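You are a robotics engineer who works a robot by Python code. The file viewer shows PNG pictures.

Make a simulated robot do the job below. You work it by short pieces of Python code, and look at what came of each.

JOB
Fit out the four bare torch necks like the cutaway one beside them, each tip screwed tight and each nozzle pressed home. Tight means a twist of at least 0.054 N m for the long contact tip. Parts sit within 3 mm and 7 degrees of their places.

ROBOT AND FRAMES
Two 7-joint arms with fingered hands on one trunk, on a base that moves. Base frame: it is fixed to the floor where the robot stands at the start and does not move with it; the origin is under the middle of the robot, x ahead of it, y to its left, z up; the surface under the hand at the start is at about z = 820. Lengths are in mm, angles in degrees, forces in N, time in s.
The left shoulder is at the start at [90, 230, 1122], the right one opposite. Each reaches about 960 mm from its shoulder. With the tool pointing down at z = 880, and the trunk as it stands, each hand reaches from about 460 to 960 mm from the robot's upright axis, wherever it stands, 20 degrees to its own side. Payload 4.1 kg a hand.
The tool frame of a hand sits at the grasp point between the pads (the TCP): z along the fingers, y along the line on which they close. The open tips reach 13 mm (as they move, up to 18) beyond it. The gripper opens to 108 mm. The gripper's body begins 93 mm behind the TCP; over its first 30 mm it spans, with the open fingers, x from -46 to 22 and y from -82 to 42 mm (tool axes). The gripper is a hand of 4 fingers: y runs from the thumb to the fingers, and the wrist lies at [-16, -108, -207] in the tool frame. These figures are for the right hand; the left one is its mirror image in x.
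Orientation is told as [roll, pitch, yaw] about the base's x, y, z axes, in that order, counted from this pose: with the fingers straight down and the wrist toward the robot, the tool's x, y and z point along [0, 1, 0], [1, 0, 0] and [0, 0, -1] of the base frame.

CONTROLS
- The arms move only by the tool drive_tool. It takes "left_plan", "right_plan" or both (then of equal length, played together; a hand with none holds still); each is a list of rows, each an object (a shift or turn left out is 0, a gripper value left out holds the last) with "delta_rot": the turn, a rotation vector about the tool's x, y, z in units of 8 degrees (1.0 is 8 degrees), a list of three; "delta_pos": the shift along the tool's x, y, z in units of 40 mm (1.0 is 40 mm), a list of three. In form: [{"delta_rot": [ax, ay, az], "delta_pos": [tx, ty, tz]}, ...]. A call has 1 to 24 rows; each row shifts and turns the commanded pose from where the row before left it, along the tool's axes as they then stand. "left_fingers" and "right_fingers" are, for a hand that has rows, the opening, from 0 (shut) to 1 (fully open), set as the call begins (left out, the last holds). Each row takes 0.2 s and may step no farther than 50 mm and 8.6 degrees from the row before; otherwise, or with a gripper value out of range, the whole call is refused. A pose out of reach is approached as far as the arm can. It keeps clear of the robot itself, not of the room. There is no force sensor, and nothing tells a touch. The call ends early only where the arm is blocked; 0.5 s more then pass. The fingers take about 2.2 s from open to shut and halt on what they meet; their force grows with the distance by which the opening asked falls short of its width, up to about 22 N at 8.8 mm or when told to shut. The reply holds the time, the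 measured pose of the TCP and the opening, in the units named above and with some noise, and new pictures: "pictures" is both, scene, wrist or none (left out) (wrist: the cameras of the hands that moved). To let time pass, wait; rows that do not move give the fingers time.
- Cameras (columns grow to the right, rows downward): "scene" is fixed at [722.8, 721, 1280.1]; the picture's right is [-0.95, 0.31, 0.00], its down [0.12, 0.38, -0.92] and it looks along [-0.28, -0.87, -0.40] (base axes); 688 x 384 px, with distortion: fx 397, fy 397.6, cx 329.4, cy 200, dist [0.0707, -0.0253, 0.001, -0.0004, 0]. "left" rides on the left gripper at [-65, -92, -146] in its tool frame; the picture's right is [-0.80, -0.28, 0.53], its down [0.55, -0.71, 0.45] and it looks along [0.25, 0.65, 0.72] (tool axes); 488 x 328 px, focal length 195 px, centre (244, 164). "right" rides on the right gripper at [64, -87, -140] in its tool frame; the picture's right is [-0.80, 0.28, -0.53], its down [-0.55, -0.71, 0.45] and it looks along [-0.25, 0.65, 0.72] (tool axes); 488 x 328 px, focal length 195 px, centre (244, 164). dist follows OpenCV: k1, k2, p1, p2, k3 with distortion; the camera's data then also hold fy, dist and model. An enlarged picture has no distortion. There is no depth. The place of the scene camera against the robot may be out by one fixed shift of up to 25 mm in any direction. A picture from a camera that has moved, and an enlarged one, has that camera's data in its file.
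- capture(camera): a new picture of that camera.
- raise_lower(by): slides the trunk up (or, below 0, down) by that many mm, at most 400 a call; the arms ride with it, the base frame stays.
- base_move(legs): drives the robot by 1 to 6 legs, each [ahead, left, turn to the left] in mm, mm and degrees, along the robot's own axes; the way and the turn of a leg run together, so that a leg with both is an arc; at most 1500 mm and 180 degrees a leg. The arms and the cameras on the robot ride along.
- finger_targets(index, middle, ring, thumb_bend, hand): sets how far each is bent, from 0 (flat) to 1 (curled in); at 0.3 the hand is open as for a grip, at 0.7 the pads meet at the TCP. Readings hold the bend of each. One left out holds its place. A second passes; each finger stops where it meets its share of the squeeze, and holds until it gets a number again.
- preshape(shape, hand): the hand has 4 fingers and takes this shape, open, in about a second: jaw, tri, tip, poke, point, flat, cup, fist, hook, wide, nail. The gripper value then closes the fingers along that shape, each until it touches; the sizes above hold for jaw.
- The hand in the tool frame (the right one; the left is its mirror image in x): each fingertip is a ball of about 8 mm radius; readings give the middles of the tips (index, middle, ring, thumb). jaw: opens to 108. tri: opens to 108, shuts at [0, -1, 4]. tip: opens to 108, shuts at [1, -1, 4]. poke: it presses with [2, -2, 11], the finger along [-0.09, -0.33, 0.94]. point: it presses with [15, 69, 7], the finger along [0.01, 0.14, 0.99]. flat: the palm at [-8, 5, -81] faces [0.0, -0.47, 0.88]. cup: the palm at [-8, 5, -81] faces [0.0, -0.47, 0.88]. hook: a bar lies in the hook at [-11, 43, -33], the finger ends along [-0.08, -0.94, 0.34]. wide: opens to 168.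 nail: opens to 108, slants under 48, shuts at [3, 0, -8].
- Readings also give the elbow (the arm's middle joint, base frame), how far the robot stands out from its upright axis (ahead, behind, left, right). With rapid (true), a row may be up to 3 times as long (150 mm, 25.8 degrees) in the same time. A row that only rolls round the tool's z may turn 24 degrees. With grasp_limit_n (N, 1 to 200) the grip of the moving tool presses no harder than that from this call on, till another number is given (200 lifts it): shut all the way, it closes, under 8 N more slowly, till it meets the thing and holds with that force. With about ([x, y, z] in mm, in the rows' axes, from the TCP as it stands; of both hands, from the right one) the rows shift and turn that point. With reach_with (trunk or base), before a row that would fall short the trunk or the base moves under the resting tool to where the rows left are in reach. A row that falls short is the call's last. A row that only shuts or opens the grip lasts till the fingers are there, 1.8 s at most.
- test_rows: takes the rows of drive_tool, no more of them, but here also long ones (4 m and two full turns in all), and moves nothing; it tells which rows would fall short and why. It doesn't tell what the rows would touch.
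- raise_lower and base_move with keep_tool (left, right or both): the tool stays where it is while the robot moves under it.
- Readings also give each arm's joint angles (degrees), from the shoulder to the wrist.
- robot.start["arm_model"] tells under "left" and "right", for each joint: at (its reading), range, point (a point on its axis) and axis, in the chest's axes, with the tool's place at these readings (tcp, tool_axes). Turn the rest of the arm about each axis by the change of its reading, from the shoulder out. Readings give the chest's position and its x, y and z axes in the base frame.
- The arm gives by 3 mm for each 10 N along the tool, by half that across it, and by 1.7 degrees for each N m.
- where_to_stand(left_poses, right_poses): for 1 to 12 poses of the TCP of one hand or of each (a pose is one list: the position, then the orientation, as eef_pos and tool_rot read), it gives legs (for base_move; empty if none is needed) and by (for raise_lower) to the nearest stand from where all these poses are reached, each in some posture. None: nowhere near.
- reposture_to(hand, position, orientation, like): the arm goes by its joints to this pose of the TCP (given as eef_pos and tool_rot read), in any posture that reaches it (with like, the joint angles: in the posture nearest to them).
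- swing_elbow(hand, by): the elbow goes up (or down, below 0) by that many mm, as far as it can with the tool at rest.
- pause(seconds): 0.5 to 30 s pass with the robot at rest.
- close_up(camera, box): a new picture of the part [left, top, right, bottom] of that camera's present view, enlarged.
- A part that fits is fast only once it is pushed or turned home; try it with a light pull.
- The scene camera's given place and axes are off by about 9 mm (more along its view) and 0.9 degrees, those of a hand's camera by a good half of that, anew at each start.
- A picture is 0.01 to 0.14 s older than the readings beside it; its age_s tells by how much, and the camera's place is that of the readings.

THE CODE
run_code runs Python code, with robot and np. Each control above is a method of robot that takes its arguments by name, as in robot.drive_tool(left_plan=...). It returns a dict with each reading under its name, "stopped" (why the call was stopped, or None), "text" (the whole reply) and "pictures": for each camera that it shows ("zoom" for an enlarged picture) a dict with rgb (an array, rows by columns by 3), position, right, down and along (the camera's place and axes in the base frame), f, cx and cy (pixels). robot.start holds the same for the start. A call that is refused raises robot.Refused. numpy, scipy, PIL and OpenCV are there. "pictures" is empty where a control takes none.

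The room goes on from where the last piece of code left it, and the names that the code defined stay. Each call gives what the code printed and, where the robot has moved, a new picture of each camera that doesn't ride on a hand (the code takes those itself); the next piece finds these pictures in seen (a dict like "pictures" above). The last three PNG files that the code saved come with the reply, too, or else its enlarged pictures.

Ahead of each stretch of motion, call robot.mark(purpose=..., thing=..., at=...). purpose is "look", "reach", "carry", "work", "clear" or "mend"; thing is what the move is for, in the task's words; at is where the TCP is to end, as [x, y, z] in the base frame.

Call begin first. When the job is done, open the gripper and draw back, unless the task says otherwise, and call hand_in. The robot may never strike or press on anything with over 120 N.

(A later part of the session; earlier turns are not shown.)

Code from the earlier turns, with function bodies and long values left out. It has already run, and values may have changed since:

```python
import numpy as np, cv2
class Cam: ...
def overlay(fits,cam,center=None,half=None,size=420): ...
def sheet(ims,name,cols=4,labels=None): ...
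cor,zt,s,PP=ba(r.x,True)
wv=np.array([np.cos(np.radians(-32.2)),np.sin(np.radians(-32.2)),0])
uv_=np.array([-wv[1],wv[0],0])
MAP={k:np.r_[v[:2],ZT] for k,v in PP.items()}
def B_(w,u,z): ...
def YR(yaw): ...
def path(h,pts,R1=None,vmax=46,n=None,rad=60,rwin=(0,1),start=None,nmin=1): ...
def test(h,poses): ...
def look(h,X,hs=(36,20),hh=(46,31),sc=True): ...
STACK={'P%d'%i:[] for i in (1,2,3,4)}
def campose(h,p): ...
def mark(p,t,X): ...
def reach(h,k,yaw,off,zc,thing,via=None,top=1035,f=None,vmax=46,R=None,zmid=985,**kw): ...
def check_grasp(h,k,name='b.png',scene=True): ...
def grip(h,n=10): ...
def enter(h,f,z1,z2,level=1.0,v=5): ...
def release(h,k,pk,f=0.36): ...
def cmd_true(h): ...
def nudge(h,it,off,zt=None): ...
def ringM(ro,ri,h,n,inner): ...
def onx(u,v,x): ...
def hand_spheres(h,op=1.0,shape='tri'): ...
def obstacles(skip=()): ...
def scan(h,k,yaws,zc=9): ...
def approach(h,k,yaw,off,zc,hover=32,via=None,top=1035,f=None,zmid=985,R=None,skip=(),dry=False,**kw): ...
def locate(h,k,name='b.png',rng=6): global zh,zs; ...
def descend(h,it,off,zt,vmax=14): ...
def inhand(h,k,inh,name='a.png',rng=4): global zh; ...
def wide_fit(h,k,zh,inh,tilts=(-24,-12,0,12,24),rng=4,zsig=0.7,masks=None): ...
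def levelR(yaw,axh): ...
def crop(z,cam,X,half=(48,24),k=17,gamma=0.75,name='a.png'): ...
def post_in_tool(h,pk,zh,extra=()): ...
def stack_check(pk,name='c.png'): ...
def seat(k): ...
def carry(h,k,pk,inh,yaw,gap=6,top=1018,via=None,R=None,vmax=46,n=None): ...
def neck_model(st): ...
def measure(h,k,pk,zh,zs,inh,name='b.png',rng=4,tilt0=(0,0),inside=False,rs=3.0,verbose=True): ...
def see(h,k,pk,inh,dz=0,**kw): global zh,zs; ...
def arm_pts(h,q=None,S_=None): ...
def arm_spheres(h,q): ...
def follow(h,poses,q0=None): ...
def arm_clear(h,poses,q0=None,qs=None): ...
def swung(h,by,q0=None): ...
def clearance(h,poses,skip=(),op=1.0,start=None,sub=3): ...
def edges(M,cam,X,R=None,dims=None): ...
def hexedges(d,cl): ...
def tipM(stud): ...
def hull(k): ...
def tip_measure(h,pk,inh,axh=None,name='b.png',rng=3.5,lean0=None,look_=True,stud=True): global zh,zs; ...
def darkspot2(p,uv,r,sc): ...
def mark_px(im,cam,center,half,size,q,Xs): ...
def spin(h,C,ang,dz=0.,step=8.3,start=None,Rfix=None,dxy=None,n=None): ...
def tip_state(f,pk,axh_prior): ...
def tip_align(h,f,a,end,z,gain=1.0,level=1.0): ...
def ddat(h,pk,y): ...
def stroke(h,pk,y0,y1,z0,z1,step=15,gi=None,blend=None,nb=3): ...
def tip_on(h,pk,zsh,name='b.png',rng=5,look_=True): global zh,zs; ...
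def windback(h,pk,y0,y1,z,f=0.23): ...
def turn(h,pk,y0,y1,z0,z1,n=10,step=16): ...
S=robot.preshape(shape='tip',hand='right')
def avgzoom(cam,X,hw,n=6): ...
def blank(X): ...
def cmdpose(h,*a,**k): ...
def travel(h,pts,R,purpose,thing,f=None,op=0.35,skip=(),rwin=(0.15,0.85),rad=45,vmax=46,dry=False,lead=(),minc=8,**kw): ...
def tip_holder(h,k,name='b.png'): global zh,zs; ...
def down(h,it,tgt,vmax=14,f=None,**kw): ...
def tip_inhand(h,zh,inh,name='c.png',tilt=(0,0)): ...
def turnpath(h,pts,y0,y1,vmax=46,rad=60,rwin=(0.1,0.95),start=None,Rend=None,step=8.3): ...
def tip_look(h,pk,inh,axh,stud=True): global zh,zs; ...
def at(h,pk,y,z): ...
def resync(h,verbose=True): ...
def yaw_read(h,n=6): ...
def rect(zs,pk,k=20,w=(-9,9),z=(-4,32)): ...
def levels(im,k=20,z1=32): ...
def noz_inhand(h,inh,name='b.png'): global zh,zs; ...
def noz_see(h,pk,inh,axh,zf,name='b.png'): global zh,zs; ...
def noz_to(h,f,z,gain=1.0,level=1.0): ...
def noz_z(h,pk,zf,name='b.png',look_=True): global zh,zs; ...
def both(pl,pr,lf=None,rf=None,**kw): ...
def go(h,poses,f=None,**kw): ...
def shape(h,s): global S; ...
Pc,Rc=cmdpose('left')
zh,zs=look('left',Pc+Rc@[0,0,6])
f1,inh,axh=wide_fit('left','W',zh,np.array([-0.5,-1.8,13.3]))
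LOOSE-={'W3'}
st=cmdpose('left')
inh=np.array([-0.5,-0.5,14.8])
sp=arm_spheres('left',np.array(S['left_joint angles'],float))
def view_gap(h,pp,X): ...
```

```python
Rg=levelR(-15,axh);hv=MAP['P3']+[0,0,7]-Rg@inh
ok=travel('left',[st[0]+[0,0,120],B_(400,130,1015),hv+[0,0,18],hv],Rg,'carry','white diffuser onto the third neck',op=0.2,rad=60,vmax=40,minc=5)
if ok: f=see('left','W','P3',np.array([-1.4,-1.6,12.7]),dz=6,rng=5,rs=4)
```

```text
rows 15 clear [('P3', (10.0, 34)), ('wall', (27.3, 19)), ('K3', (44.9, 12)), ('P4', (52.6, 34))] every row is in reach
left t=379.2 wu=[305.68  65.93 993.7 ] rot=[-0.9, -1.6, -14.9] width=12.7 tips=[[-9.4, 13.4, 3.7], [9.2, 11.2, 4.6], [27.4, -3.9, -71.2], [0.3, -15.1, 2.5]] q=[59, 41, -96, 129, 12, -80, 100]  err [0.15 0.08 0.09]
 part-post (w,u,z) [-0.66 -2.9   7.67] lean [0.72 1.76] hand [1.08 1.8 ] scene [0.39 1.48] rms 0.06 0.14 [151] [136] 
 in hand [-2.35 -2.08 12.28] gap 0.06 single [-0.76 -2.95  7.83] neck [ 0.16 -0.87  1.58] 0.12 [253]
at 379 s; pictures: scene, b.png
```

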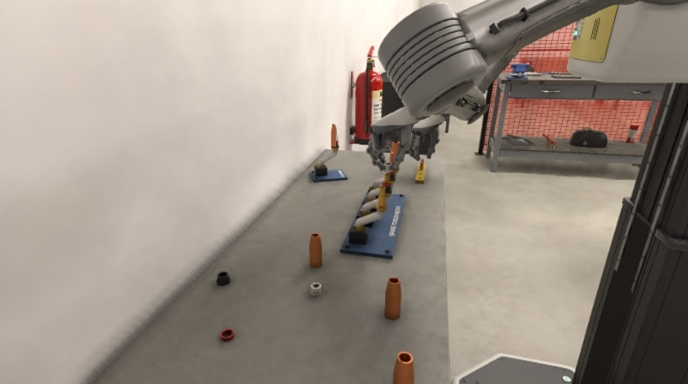

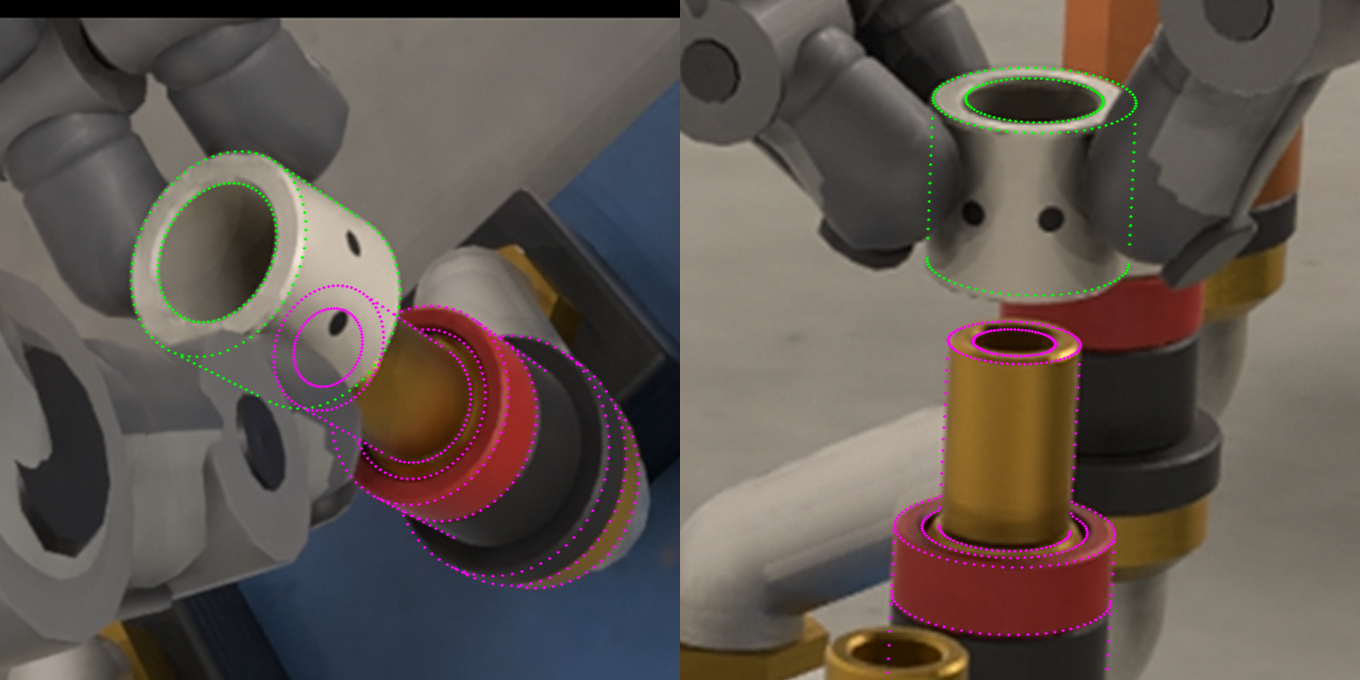

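```python
t,R=noz_to('left',f,1.5,gain=0.85,level=0.8);st=cmdpose('left')
mark('carry','white diffuser onto the third neck',t)
go('left',path('left',[t],R,vmax=4,start=st))
f=see('left','W','P3',f['inh'],dz=3)
```

```text
left t=380.3 wu=[305.42  67.66 987.7 ] rot=[0.3, -1.8, -15.0] width=12.7 tips=[[-9.4, 13.4, 3.7], [9.2, 11.2, 4.6], [27.4, -3.9, -71.2], [0.3, -15.1, 2.5]] q=[58, 41, -97, 129, 11, -81, 99]  err [-0.55 -0.36  0.2 ]
 part-post (w,u,z) [-1.43  0.02  2.13] lean [0.26 0.57] hand [0.52 0.6 ] scene [0.02 0.47] rms 0.06 0.14 [151] [136] 
 in hand [-2.35 -2.11 12.27] gap 0.07 single [-1.52 -0.03  2.28] neck [ 0.58 -0.47  1.42] 0.12 [255]
at 380 s; pictures: scene, b.png
```

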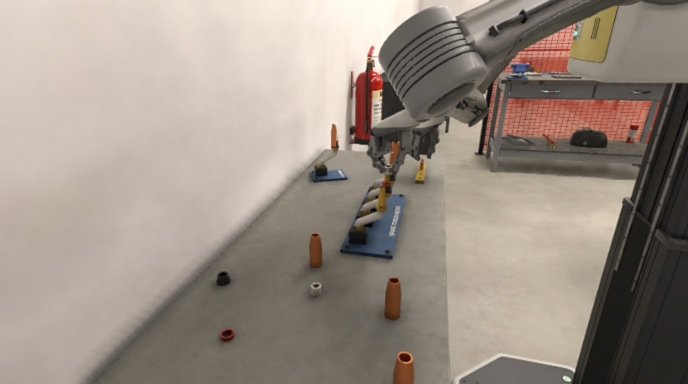

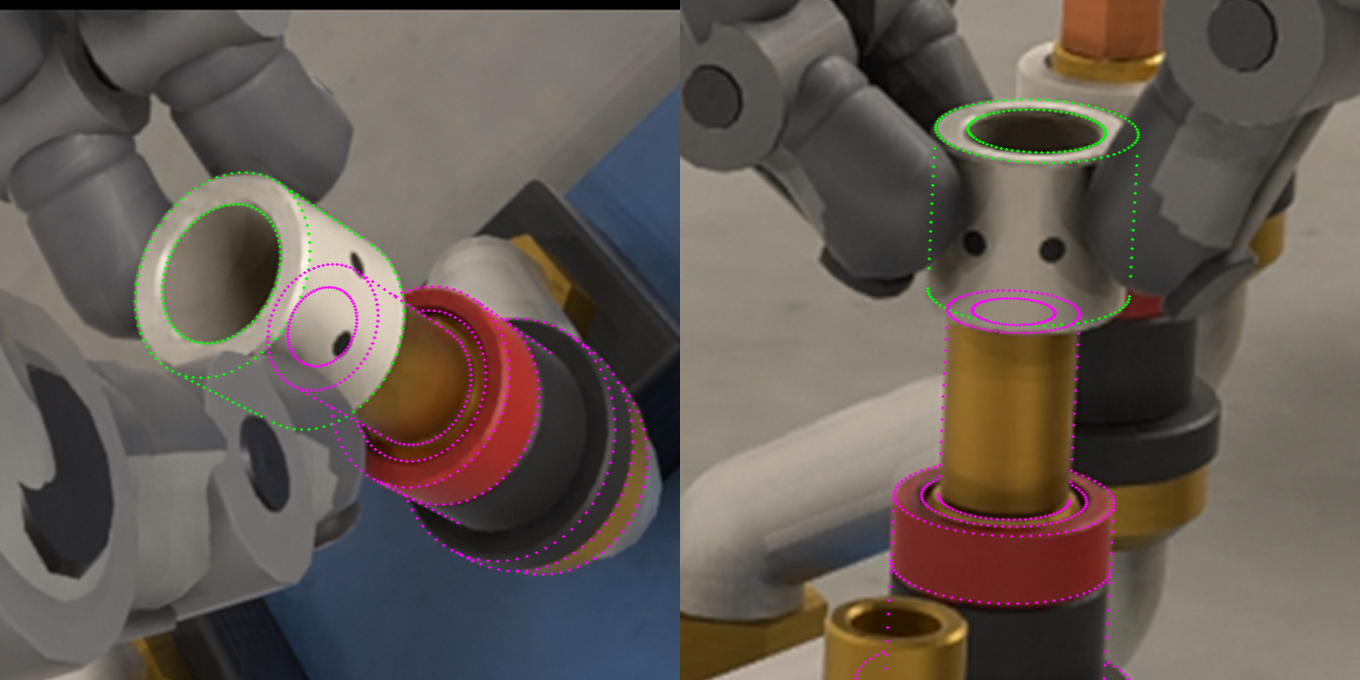

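```python
t,R=noz_to('left',f,0.8,gain=0.8,level=0);st=cmdpose('left')
go('left',[(t,R)])
f=see('left','W','P3',f['inh'],dz=3)
```

```text
left t=381.0 wu=[304.56  67.71 985.8 ] rot=[0.3, -1.8, -15.0] width=12.6 tips=[[-9.4, 13.4, 3.7], [9.2, 11.2, 4.6], [27.4, -3.9, -71.2], [0.3, -15.1, 2.5]] q=[58, 40, -97, 128, 11, -81, 99]  err [-2.55 -0.29 -0.37]
 part-post (w,u,z) [-1.45 -0.24  1.2 ] lean [-0.97 -0.3 ] hand [-0.78 -0.28] scene [-1.16 -0.26] rms 0.06 0.13 [153] [130] 
 in hand [-2.11 -1.99 11.91] gap 0.08 single [-1.52 -0.28  1.31] neck [ 0.21 -0.02  1.16] 0.11 [243]
at 381 s; pictures: scene, b.png
```

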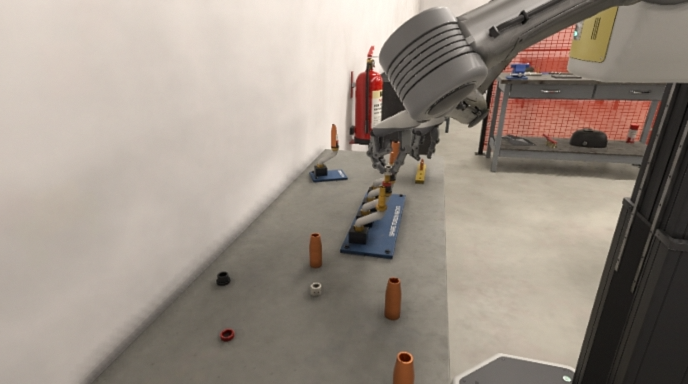

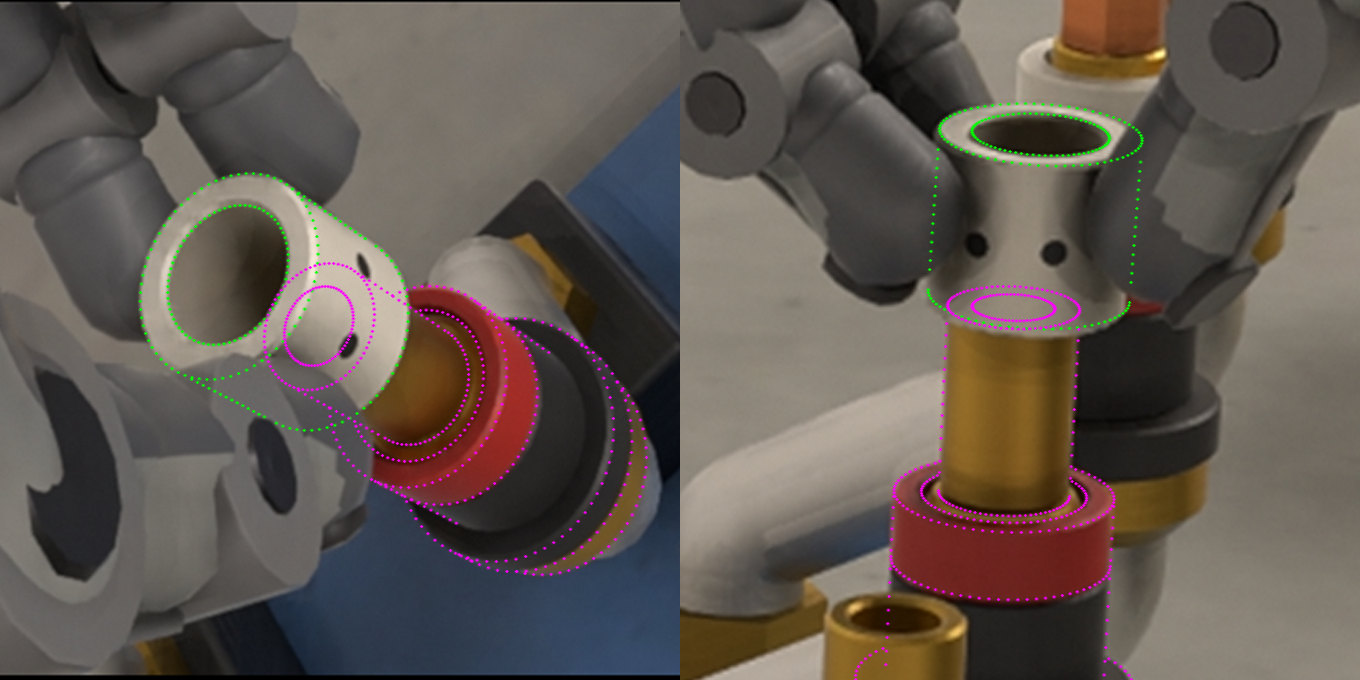

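```python
st=cmdpose('left');t=st[0]+[0,0,1.2]+0.3*wv
go('left',[(t,st[1])])
f=see('left','W','P3',f['inh'],dz=3)
```

```text
left t=381.4 wu=[305.35  67.97 987.5 ] rot=[0.3, -1.8, -15.0] width=12.7 tips=[[-9.4, 13.4, 3.7], [9.2, 11.2, 4.6], [27.4, -3.9, -71.2], [0.3, -15.1, 2.5]] q=[58, 40, -97, 128, 11, -81, 99]  err [-2.07 -0.03  0.13]
 part-post (w,u,z) [-0.96 -0.21  1.33] lean [-0.14 -0.04] hand [ 0.17 -0.  ] scene [-0.46  0.  ] rms 0.06 0.13 [152] [134] 
 in hand [-2.21 -2.22 12.04] gap 0.01 single [-1.05 -0.28  1.55] neck [-0.22 -0.24  2.16] 0.12 [253]
at 381 s; pictures: scene, b.png
```

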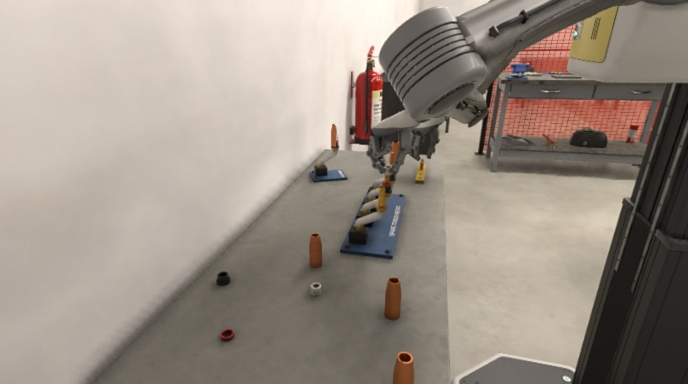

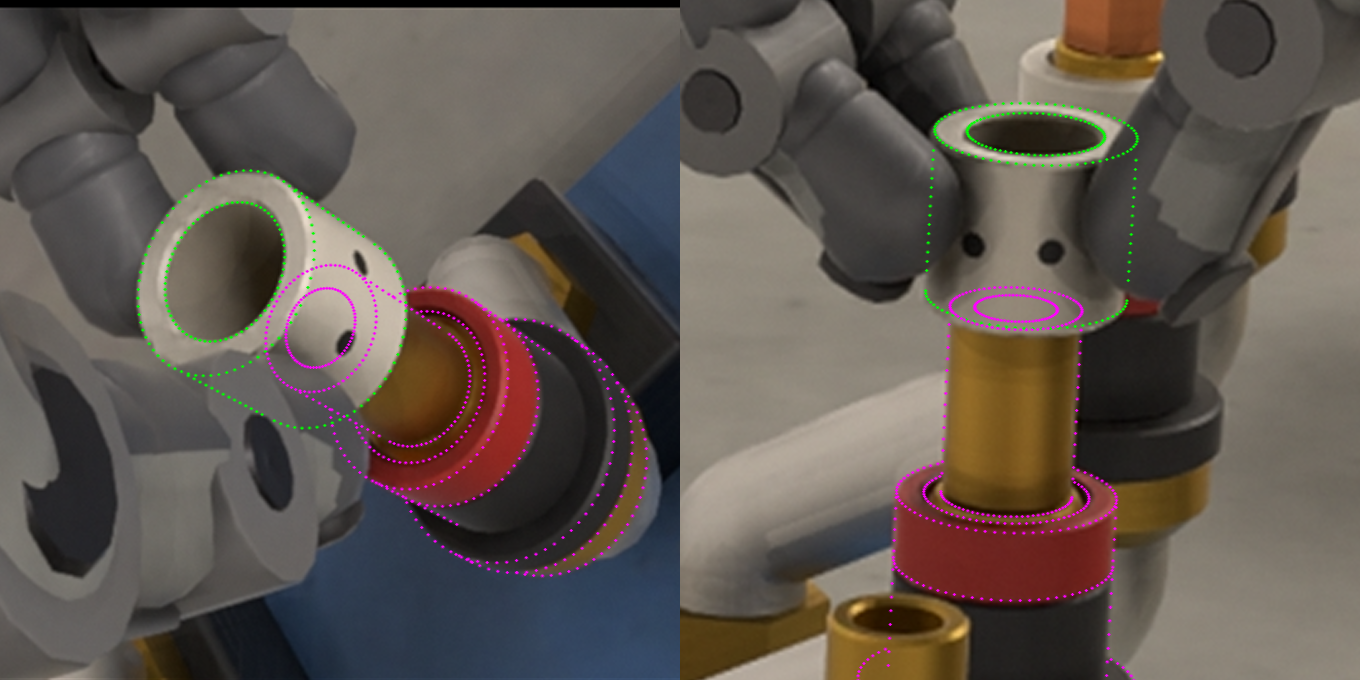

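```python
st=cmdpose('left');t=st[0]+[0,0,0.4]+0.9*wv+0.1*uv_
go('left',[(t,st[1])])
f=see('left','W','P3',f['inh'],dz=3)
if np.linalg.norm(f['off'][:2])<0.6:
    t,R=noz_to('left',f,-6,gain=0.4,level=0);st=cmdpose('left')
    go('left',path('left',[t],R,vmax=3,start=st))
    f=see('left','W','P3',f['inh'],dz=0,inside=True,name='a.png')
```

```text
left t=382.0 wu=[307.7   68.74 988.1 ] rot=[0.3, -1.8, -15.0] width=12.7 tips=[[-9.4, 13.4, 3.7], [9.2, 11.2, 4.6], [27.4, -3.9, -71.2], [0.3, -15.1, 2.5]] q=[58, 41, -96, 128, 11, -81, 99]  err [-0.62  0.64  0.33]
 part-post (w,u,z) [0.69 0.6  1.33] lean [0.52 0.33] hand [0.71 0.35] scene [0.35 0.15] rms 0.06 0.13 [154] [135] 
 in hand [-2.3  -2.36 12.1 ] gap 0.06 single [0.6  0.55 1.5 ] neck [1.69 0.07 1.66] 0.12 [256]
at 382 s; pictures: scene, b.png
```

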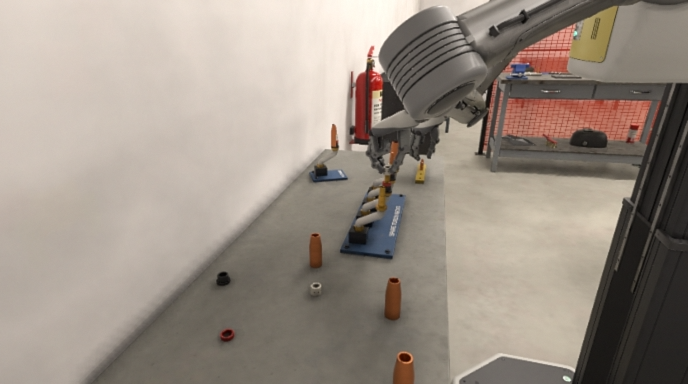

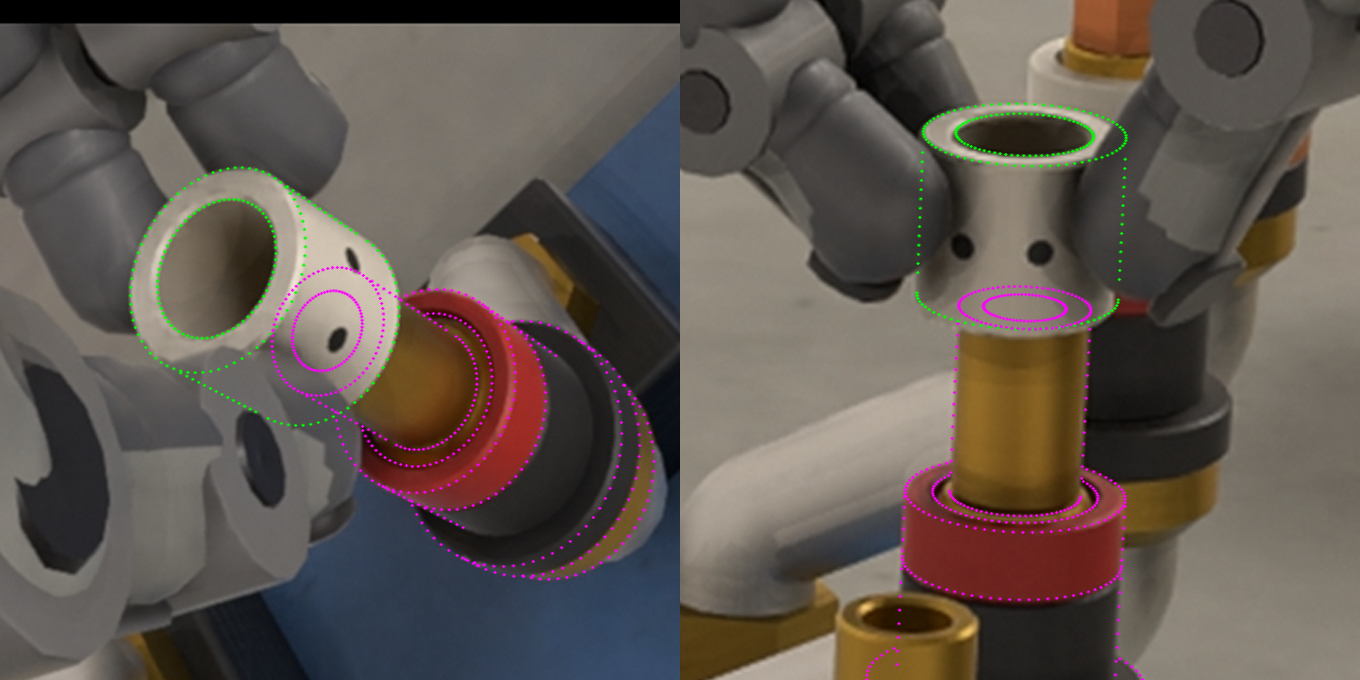

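```python
st=cmdpose('left');p1=st[0]-0.3*wv-0.5*uv_+[0,0,-0.3];t=p1+[0,0,-6]
go('left',[(p1,st[1])]+path('left',[t],st[1],vmax=2.5,start=(p1,st[1])))
f=see('left','W','P3',f['inh'],dz=0,inside=True)
```

```text
left t=383.5 wu=[307.13  67.2  983.8 ] rot=[0.3, -2.0, -15.0] width=13.2 tips=[[-9.4, 13.4, 3.7], [9.2, 11.2, 4.6], [27.4, -3.9, -71.2], [0.3, -15.1, 2.5]] q=[58, 40, -96, 128, 11, -81, 99]  err [-0.89 -0.4   2.33]
 part-post (w,u,z) [ 0.71 -0.37  0.99] lean [ 4.41 -0.71] hand [ 4.67 -0.68] scene [ 4.12 -0.56] rms 0.07 0.11 [150] [123] 
 in hand [-2.21 -2.61 10.5 ] gap 0.09 single [ 0.7  -0.39  1.01] neck [-0.86 -1.07  0.14] 0.11 [253]
at 383 s; pictures: scene, b.png
```

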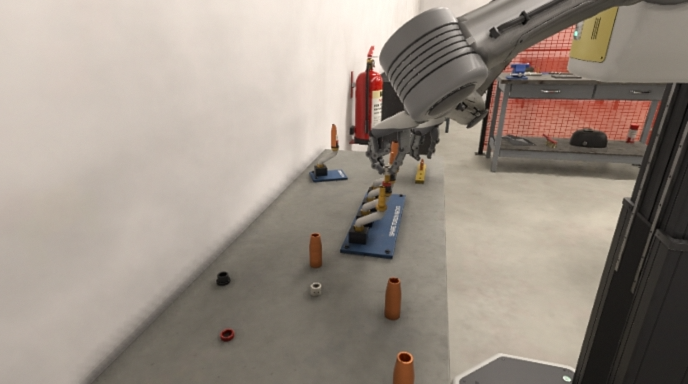

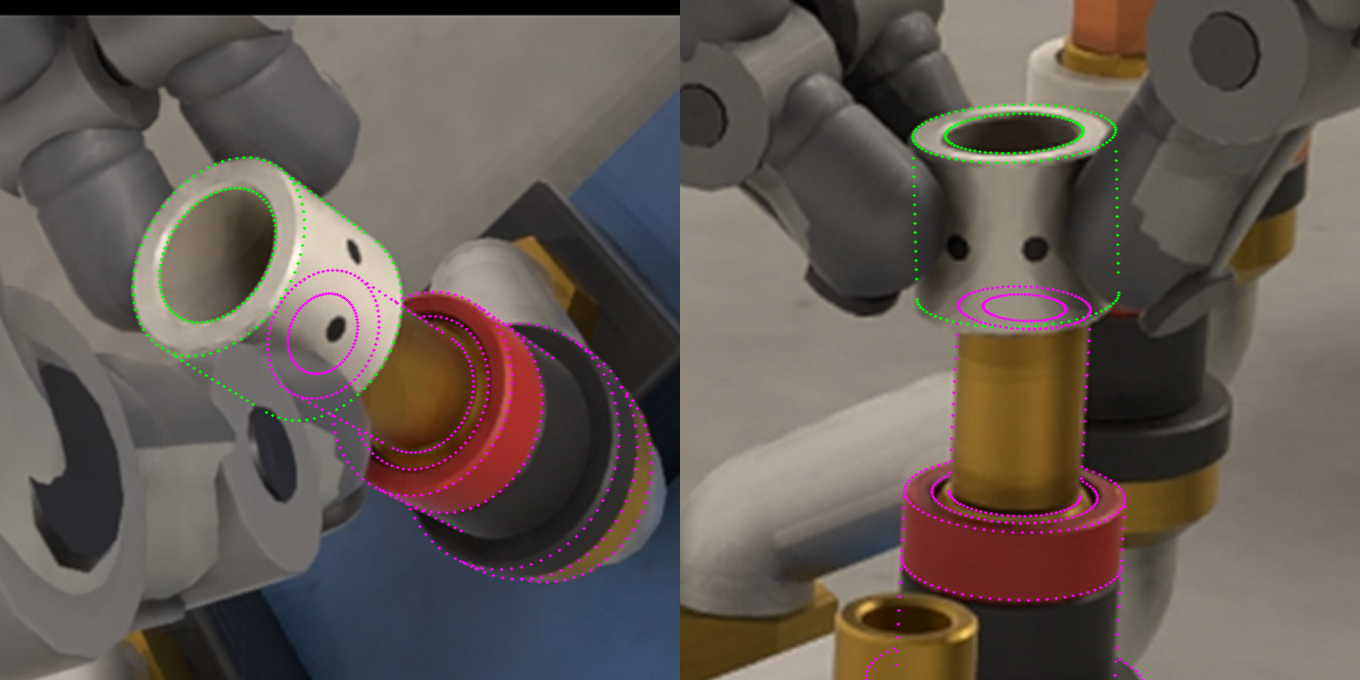

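```python
st=cmdpose('left');p1=st[0]-1.0*wv+0.3*uv_+[0,0,1.8];t=p1-0.5*wv
mark('mend','white diffuser caught on the edge of the neck',t)
go('left',[(p1,st[1]),(t,st[1])])
f=see('left','W','P3',f['inh'],dz=0,inside=True,tilt0=(0,0))
```

```text
left t=383.9 wu=[306.61  67.46 984.1 ] rot=[0.3, -2.0, -15.0] width=13.2 tips=[[-10.2, 15.7, 3.6], [9.2, 11.2, 4.6], [27.4, -3.9, -71.2], [0.3, -15.1, 2.5]] q=[58, 40, -96, 128, 11, -81, 99]  err [ 0.09 -0.44  0.83]
 part-post (w,u,z) [ 0.51 -0.3   1.07] lean [ 3.46 -0.38] hand [ 3.64 -0.36] scene [ 3.26 -0.21] rms 0.07 0.12 [156] [130] 
 in hand [-2.31 -2.27 10.71] gap 0.09 single [ 0.51 -0.32  1.08] neck [-0.85 -1.02  0.11] 0.11 [248]
at 384 s; pictures: scene, b.png
```

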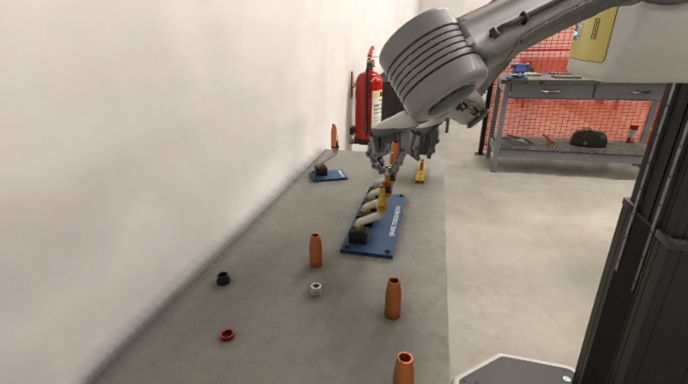

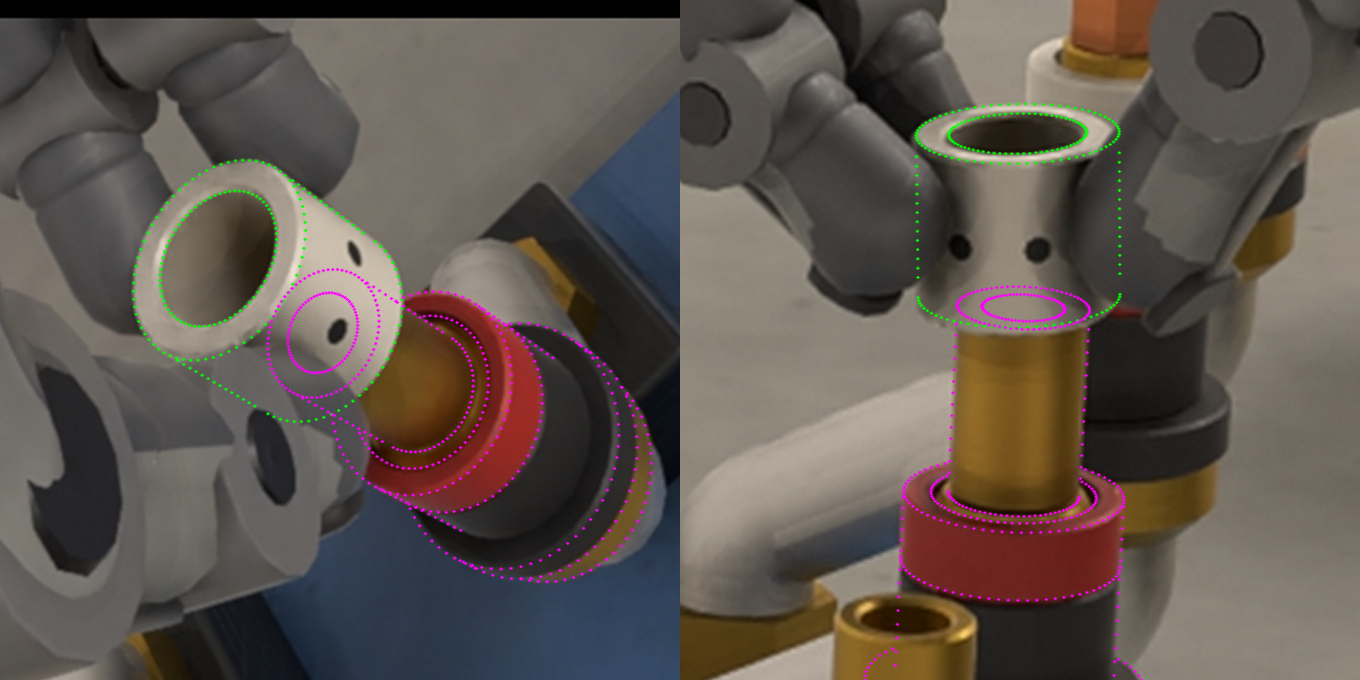

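```python
st=cmdpose('left');t=st[0]-1.0*wv+0.3*uv_+[0,0,0.8]
go('left',[(t,st[1])])
f=see('left','W','P3',f['inh'],dz=0,inside=True,tilt0=(0,0))
```

```text
left t=384.4 wu=[305.38  68.1  984.2 ] rot=[0.3, -1.9, -15.0] width=13.2 tips=[[-10.2, 15.7, 3.6], [9.2, 11.2, 4.6], [27.4, -3.9, -71.2], [0.3, -15.1, 2.5]] q=[58, 40, -97, 128, 11, -81, 99]  err [-0.14 -0.1   0.13]
 part-post (w,u,z) [-0.77  0.02 -1.8 ] lean [1.32 0.21] hand [1.6  0.25] scene [1.03 0.21] rms 0.07 0.13 [157] [131] 
 in hand [-2.41 -2.07 11.85] gap 0.11 single [-0.94 -0.05 -1.59] neck [ 0.11 -0.49  2.06] 0.11 [238]
at 384 s; pictures: scene, b.png
```

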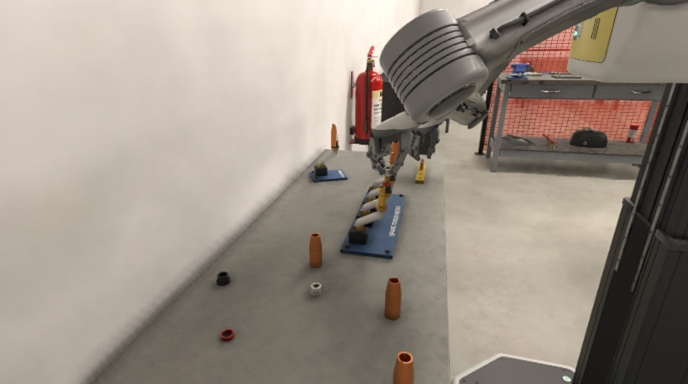

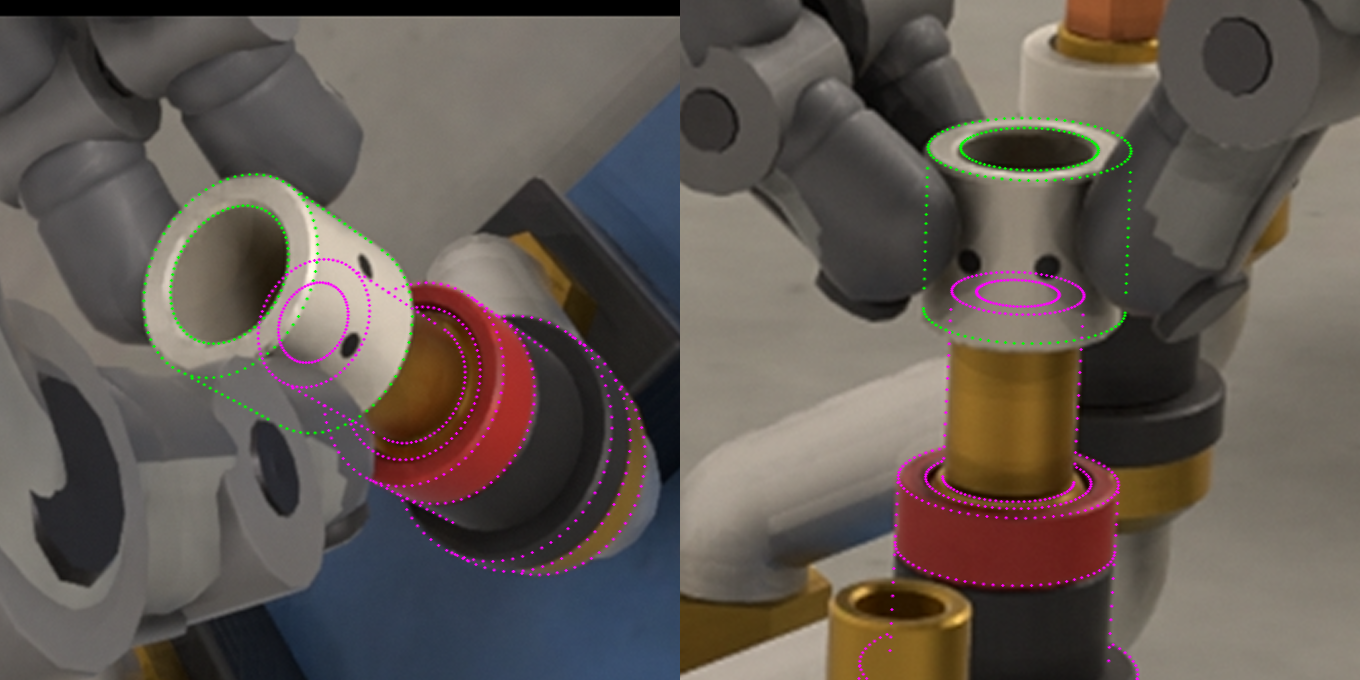

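```python
t,R=noz_to('left',f,-18.6,gain=0.7,level=0.6);st=cmdpose('left')
mark('carry','white diffuser onto the third neck',t)
go('left',path('left',[t],R,vmax=5,start=st))
f=see('left','W','P3',f['inh'],dz=-8,inside=True)
```

```text
left t=386.0 wu=[305.09  68.75 967.7 ] rot=[0.9, -2.7, -15.1] width=12.1 tips=[[-10.0, 15.1, 4.4], [10.5, 11.4, 2.1], [27.4, -3.9, -71.2], [0.3, -15.1, 2.5]] q=[57, 40, -98, 126, 8, -80, 100]  err [-0.8   0.59  0.4 ]
 part-post (w,u,z) [ -0.51   0.17 -16.86] lean [-0.58 -0.48] hand [-0.33 -0.45] scene [-0.78 -0.94] rms 0.07 0.16 [152] [101] 
 in hand [-2.29 -1.56 11.58] gap 0.14 single [ -0.68   0.12 -16.7 ] neck [0.26 0.28 1.62] 0.1 [163]
at 386 s; pictures: scene, b.png
```

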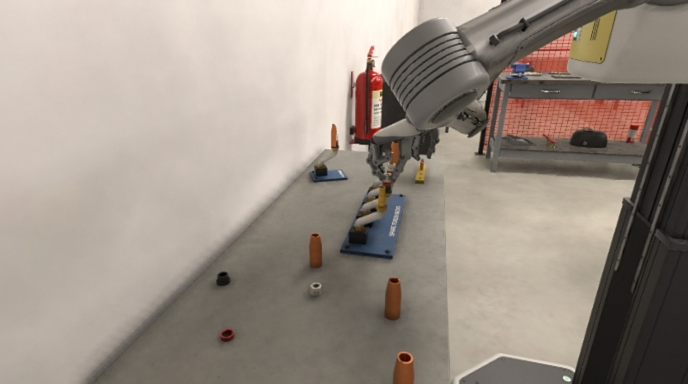

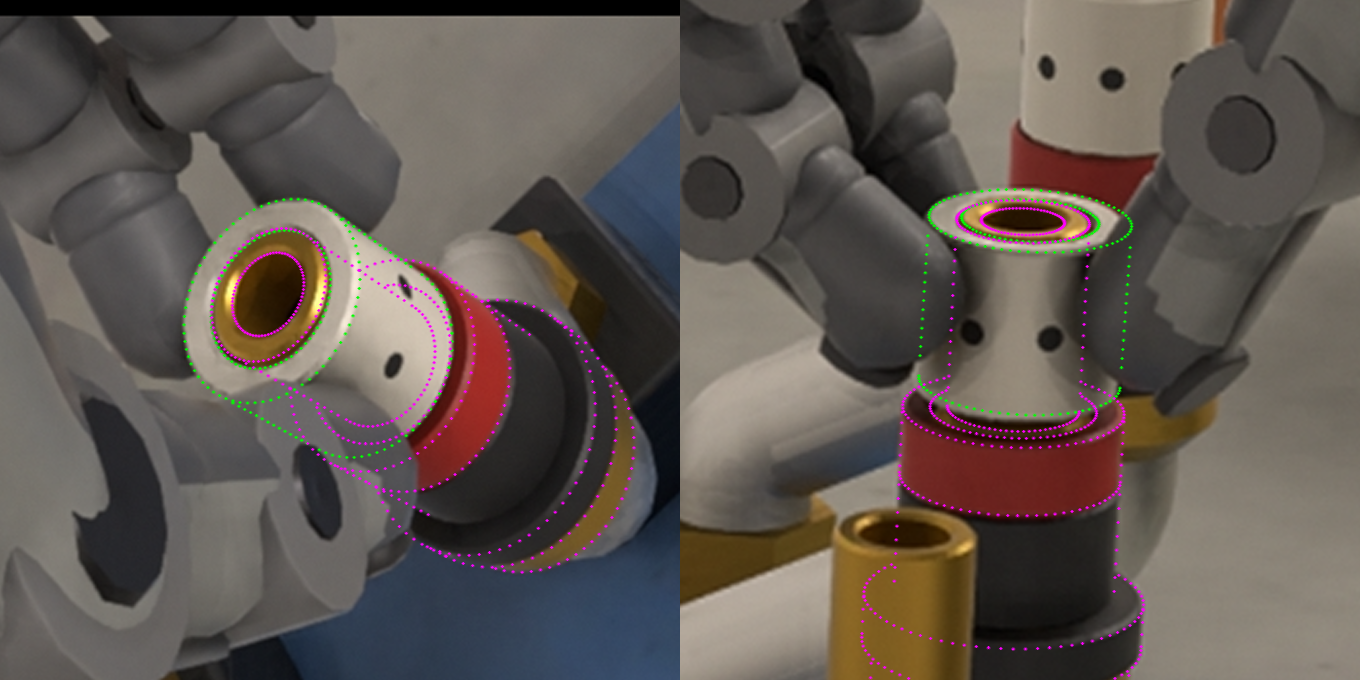

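```python
t,R=noz_to('left',f,-19.0,gain=0.5,level=0)
go('left',[(t,R)])
KI=np.array([0,-1.5,16.3])
st=cmdpose('left')
for y in (-60,-30,0,30,45,60,75):
    Rg=YR(y);gp=MAP['K3']-Rg@KI;hv=gp+[0,0,34]
    pp=[st]+path('left',[st[0]+[0,0,55],B_(480,300,1010),hv+[0,0,60],hv],Rg,rad=40,rwin=(0.1,0.85),start=st)+path('left',[gp],Rg,start=(hv,Rg))
    print(y,len(pp),test('left',pp)[:22],clearance('left',pp,op=0.36,start=st,skip=('K3','P3'))[:4])
```

```text
left t=386.7 wu=[304.84  67.65 966.1 ] rot=[0.9, -2.7, -14.9] width=12.3 tips=[[-10.7, 15.0, 4.3], [8.7, 10.8, 3.5], [28.0, -5.7, -70.6], [0.3, -15.1, 2.5]] q=[57, 40, -98, 126, 8, -80, 100]  err [-1.3  -0.43  0.94]
-60 17 left hand would fall s [('wall', (5.3, 45)), ('P3n', (33.7, 34)), ('P4', (38.2, 34)), ('P2', (60.4, 7))]
-30 17 every row is in reach
 [('wall', (2.8, 19)), ('P3n', (33.7, 34)), ('P4', (38.3, 34)), ('P2', (60.4, 7))]
0 17 every row is in reach
 [('wall', (1.0, 19)), ('P3n', (33.7, 34)), ('P4', (38.5, 34)), ('P2', (60.4, 7))]
30 17 every row is in reach
 [('wall', (12.8, 19)), ('P3n', (33.7, 34)), ('P4', (38.8, 34)), ('P2', (60.4, 7))]
45 17 every row is in reach
 [('wall', (17.6, 7)), ('P3n', (33.7, 34)), ('P4', (39.0, 34)), ('P2', (60.4, 7))]
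60 17 every row is in reach
 [('wall', (24.1, 7)), ('P3n', (33.7, 34)), ('P4', (39.3, 34)), ('P2', (60.4, 7))]
75 20 every row is in reach
 [('wall', (-5.0, 57)), ('P3n', (33.7, 34)), ('P4', (39.5, 34)), ('arm:wall', (56.3, 0))]
at 387 s; pictures: scene
```

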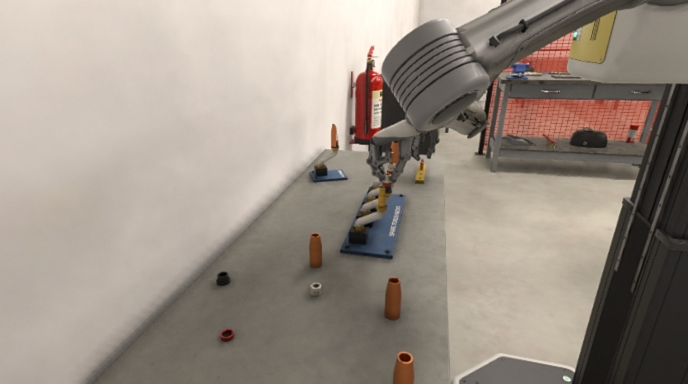

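```python
Rg=YR(50);gp=MAP['K3']-Rg@KI;hv=gp+[0,0,36]
STACK['P3'].append('W') if 'W' not in STACK['P3'] else None
ok=travel('left',[st[0]+[0,0,55],B_(480,300,1010),hv+[0,0,60],hv],Rg,'reach','black insulator',f=0.36,op=0.36,skip=('P3',),lead=[st],rad=40,rwin=(0.1,0.8),grasp_limit_n=10)
if ok:
    it=locate('left','K3');print(it)
    stack_check('P3')
```

```text
rows 16 clear [('wall', (19.6, 7)), ('K3', (22.7, 34)), ('P3n', (33.7, 34)), ('P4', (39.2, 34))] every row is in reach
left t=391.4 wu=[592.57 377.89 875.3 ] rot=[0.1, -0.3, 50.1] width=38.4 tips=[[-10.6, 27.2, 4.2], [8.9, 26.8, 4.4], [27.2, -8.3, -60.1], [2.2, -28.7, 3.1]] q=[56, 36, -84, 60, 37, -64, 109]  err [-0.2   2.52  1.68]
part in tool [-2.68 -5.98 52.19] on plane [-2.11 -5.24 53.87] rms 0.07 [221] vs map [ 1.2  -2.95  1.68]
[-2.45 -5.68 52.86]
P3 K z -45.12 rms 0.15 [67]
P3 R z -27.11 rms 0.14 [61]
P3 W z -18.61 rms 0.19 [98]
at 391 s; pictures: scene, b.png, c.png
```

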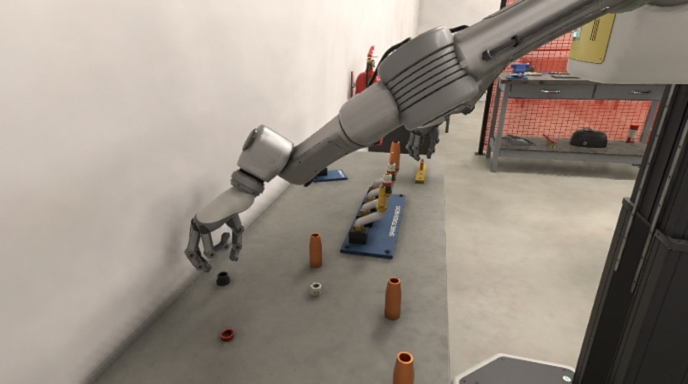

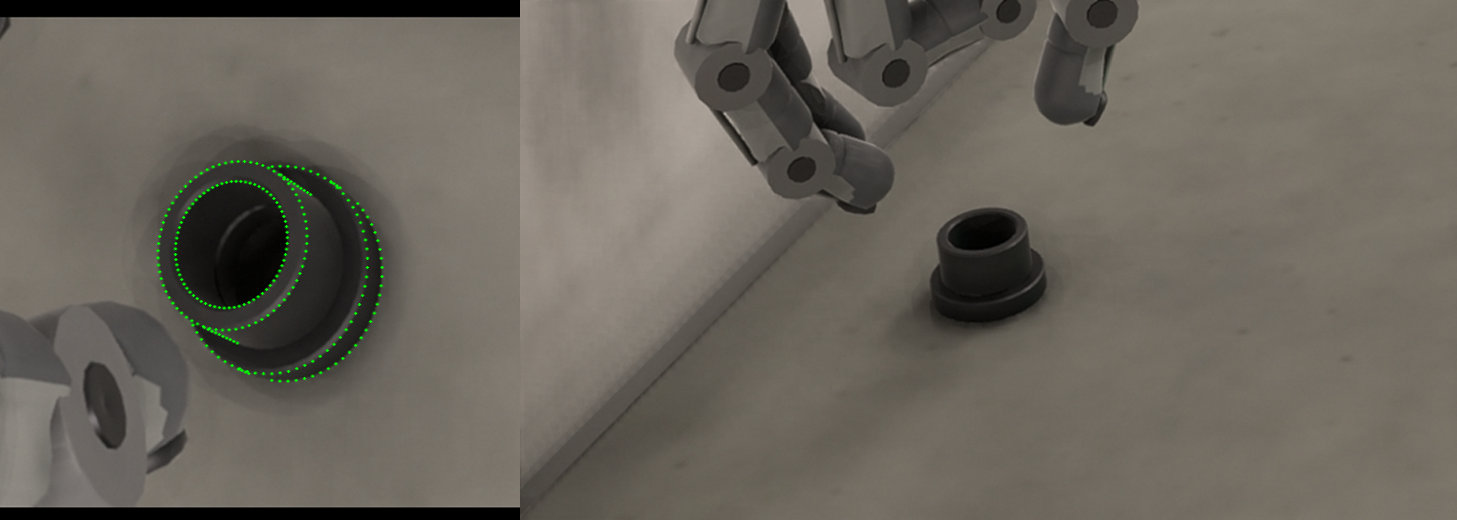

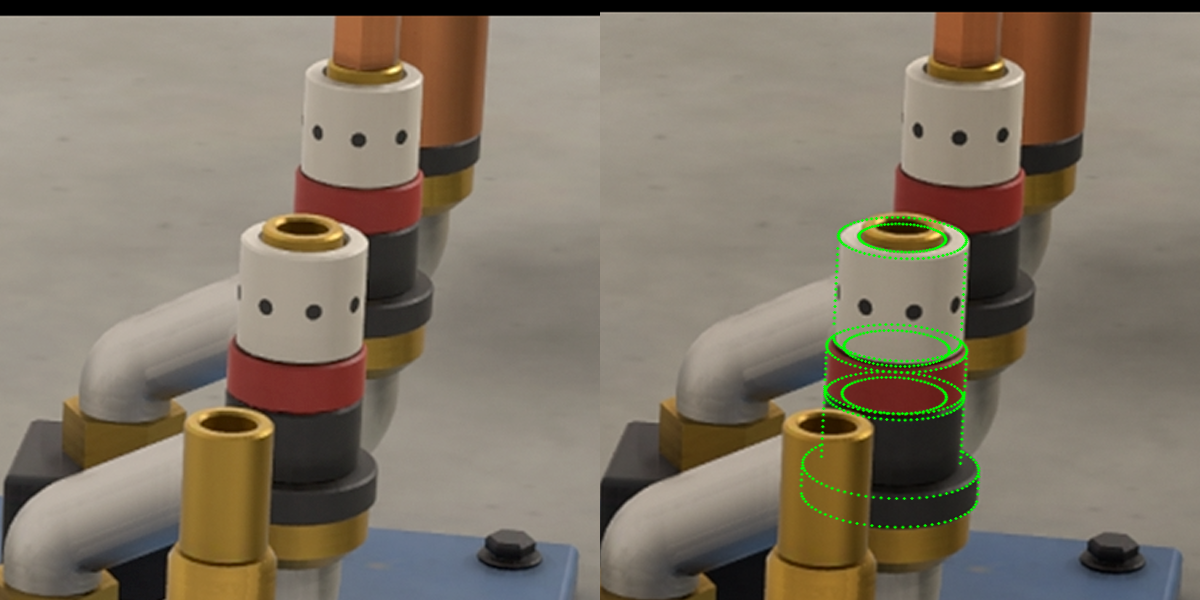

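```python
mark('reach','black insulator',MAP['K3']+[0,0,16])
down('left',(-2.2,-5.3,53.6),KI,vmax=12)
it=locate('left','K3');print(it)
```

```text
left t=392.7 wu=[593.54 372.23 837.5 ] rot=[0.1, -0.3, 50.0] width=38.4 tips=[[-10.6, 27.2, 4.2], [8.9, 26.8, 4.4], [27.2, -8.3, -60.1], [2.2, -28.7, 3.1]] q=[55, 31, -85, 50, 36, -59, 108]  err [1.52 1.19 1.18]
part in tool [ 1.71 -2.1  14.  ] on plane [ 3.21 -0.19 17.36] rms 0.07 [212] vs map [ 1.   -3.52  3.35]
[ 2.31 -1.33 15.34]
at 393 s; pictures: scene, b.png
```

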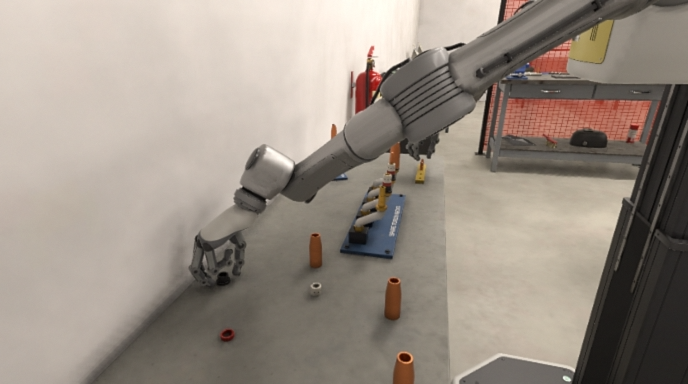

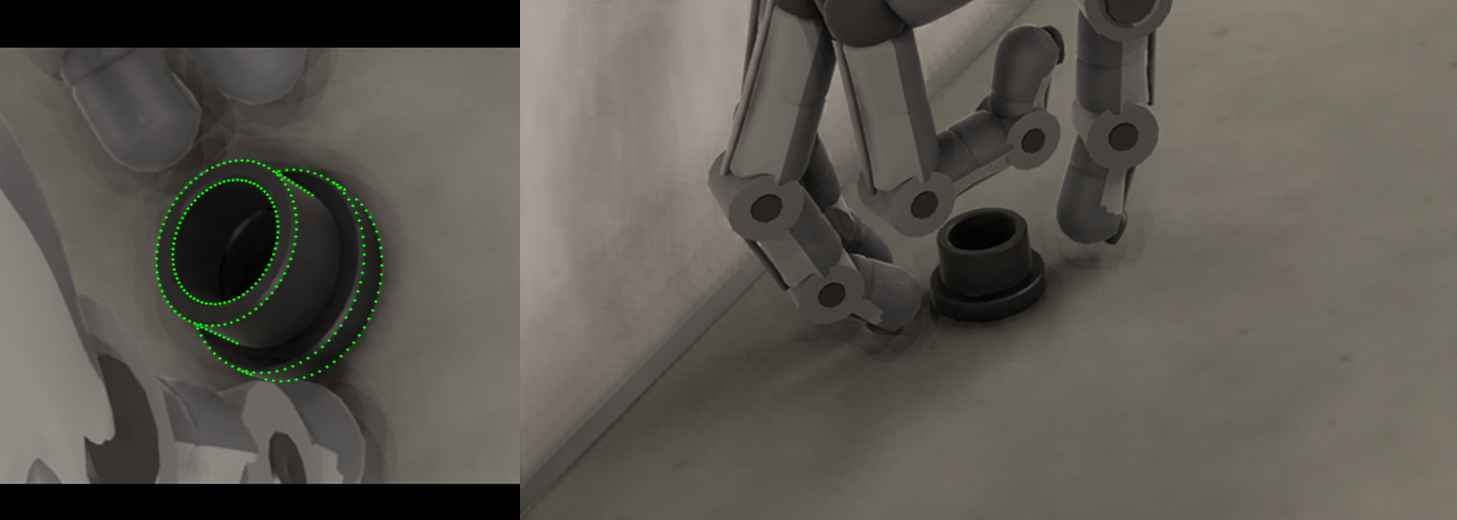

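```python
Pc,Rc=cmdpose('left');t=Pc+Rc@np.array([2.4,0.3,0])
mark('carry','black insulator',t+[0,0,22])
go('left',[(t,Rc)])
go('left',[(t,Rc)],f=0,grasp_limit_n=10)
go('left',path('left',[t+[0,0,22]-4*wv],Rc,vmax=8,start=(t,Rc)))
Pc,Rc=cmdpose('left');zh,zs=look('left',Pc+Rc@[0,0,6])
f1,inh,axh=wide_fit('left','K',zh,np.array([-1.5,-2,14.5]))
sheet([overlay([f1],Cam(zh,cor['left']),half=30,size=640),overlay([f1],Cam(zs,cor['scene']),half=30,size=640)],'b.png')
LOOSE-={'K3'}
```

```text
left t=393.2 wu=[591.64 375.06 836.7 ] rot=[0.1, -0.3, 50.0] width=38.4 tips=[[-10.6, 27.2, 4.2], [8.9, 26.8, 4.4], [27.2, -8.3, -60.1], [2.2, -28.7, 3.1]] q=[54, 32, -85, 51, 36, -59, 109]  err [1.27 2.24 0.38]
left t=394.7 wu=[591.86 375.08 836.9 ] rot=[0.1, -0.3, 50.0] width=14.7 tips=[[-10.1, 13.9, 5.1], [8.8, 14.1, 3.7], [27.6, -6.7, -61.7], [-0.1, -17.2, 2.6]] q=[54, 32, -85, 51, 36, -59, 108]  err [1.49 2.26 0.58]
left t=396.2 wu=[587.32 374.23 860.  ] rot=[0.1, -0.3, 50.0] width=14.0 tips=[[-10.3, 15.0, 4.9], [10.0, 12.4, 3.2], [27.1, -3.8, -71.9], [0.0, -15.8, 3.0]] q=[55, 35, -85, 58, 36, -63, 110]  err [0.94 1.41 1.68]
in hand [-1.3  -1.84 13.86] lean in tool x,y [-1.37  2.76] tilt [0.63 2.72] rms 0.08 [147] [252]
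at 396 s; pictures: scene, b.png
```

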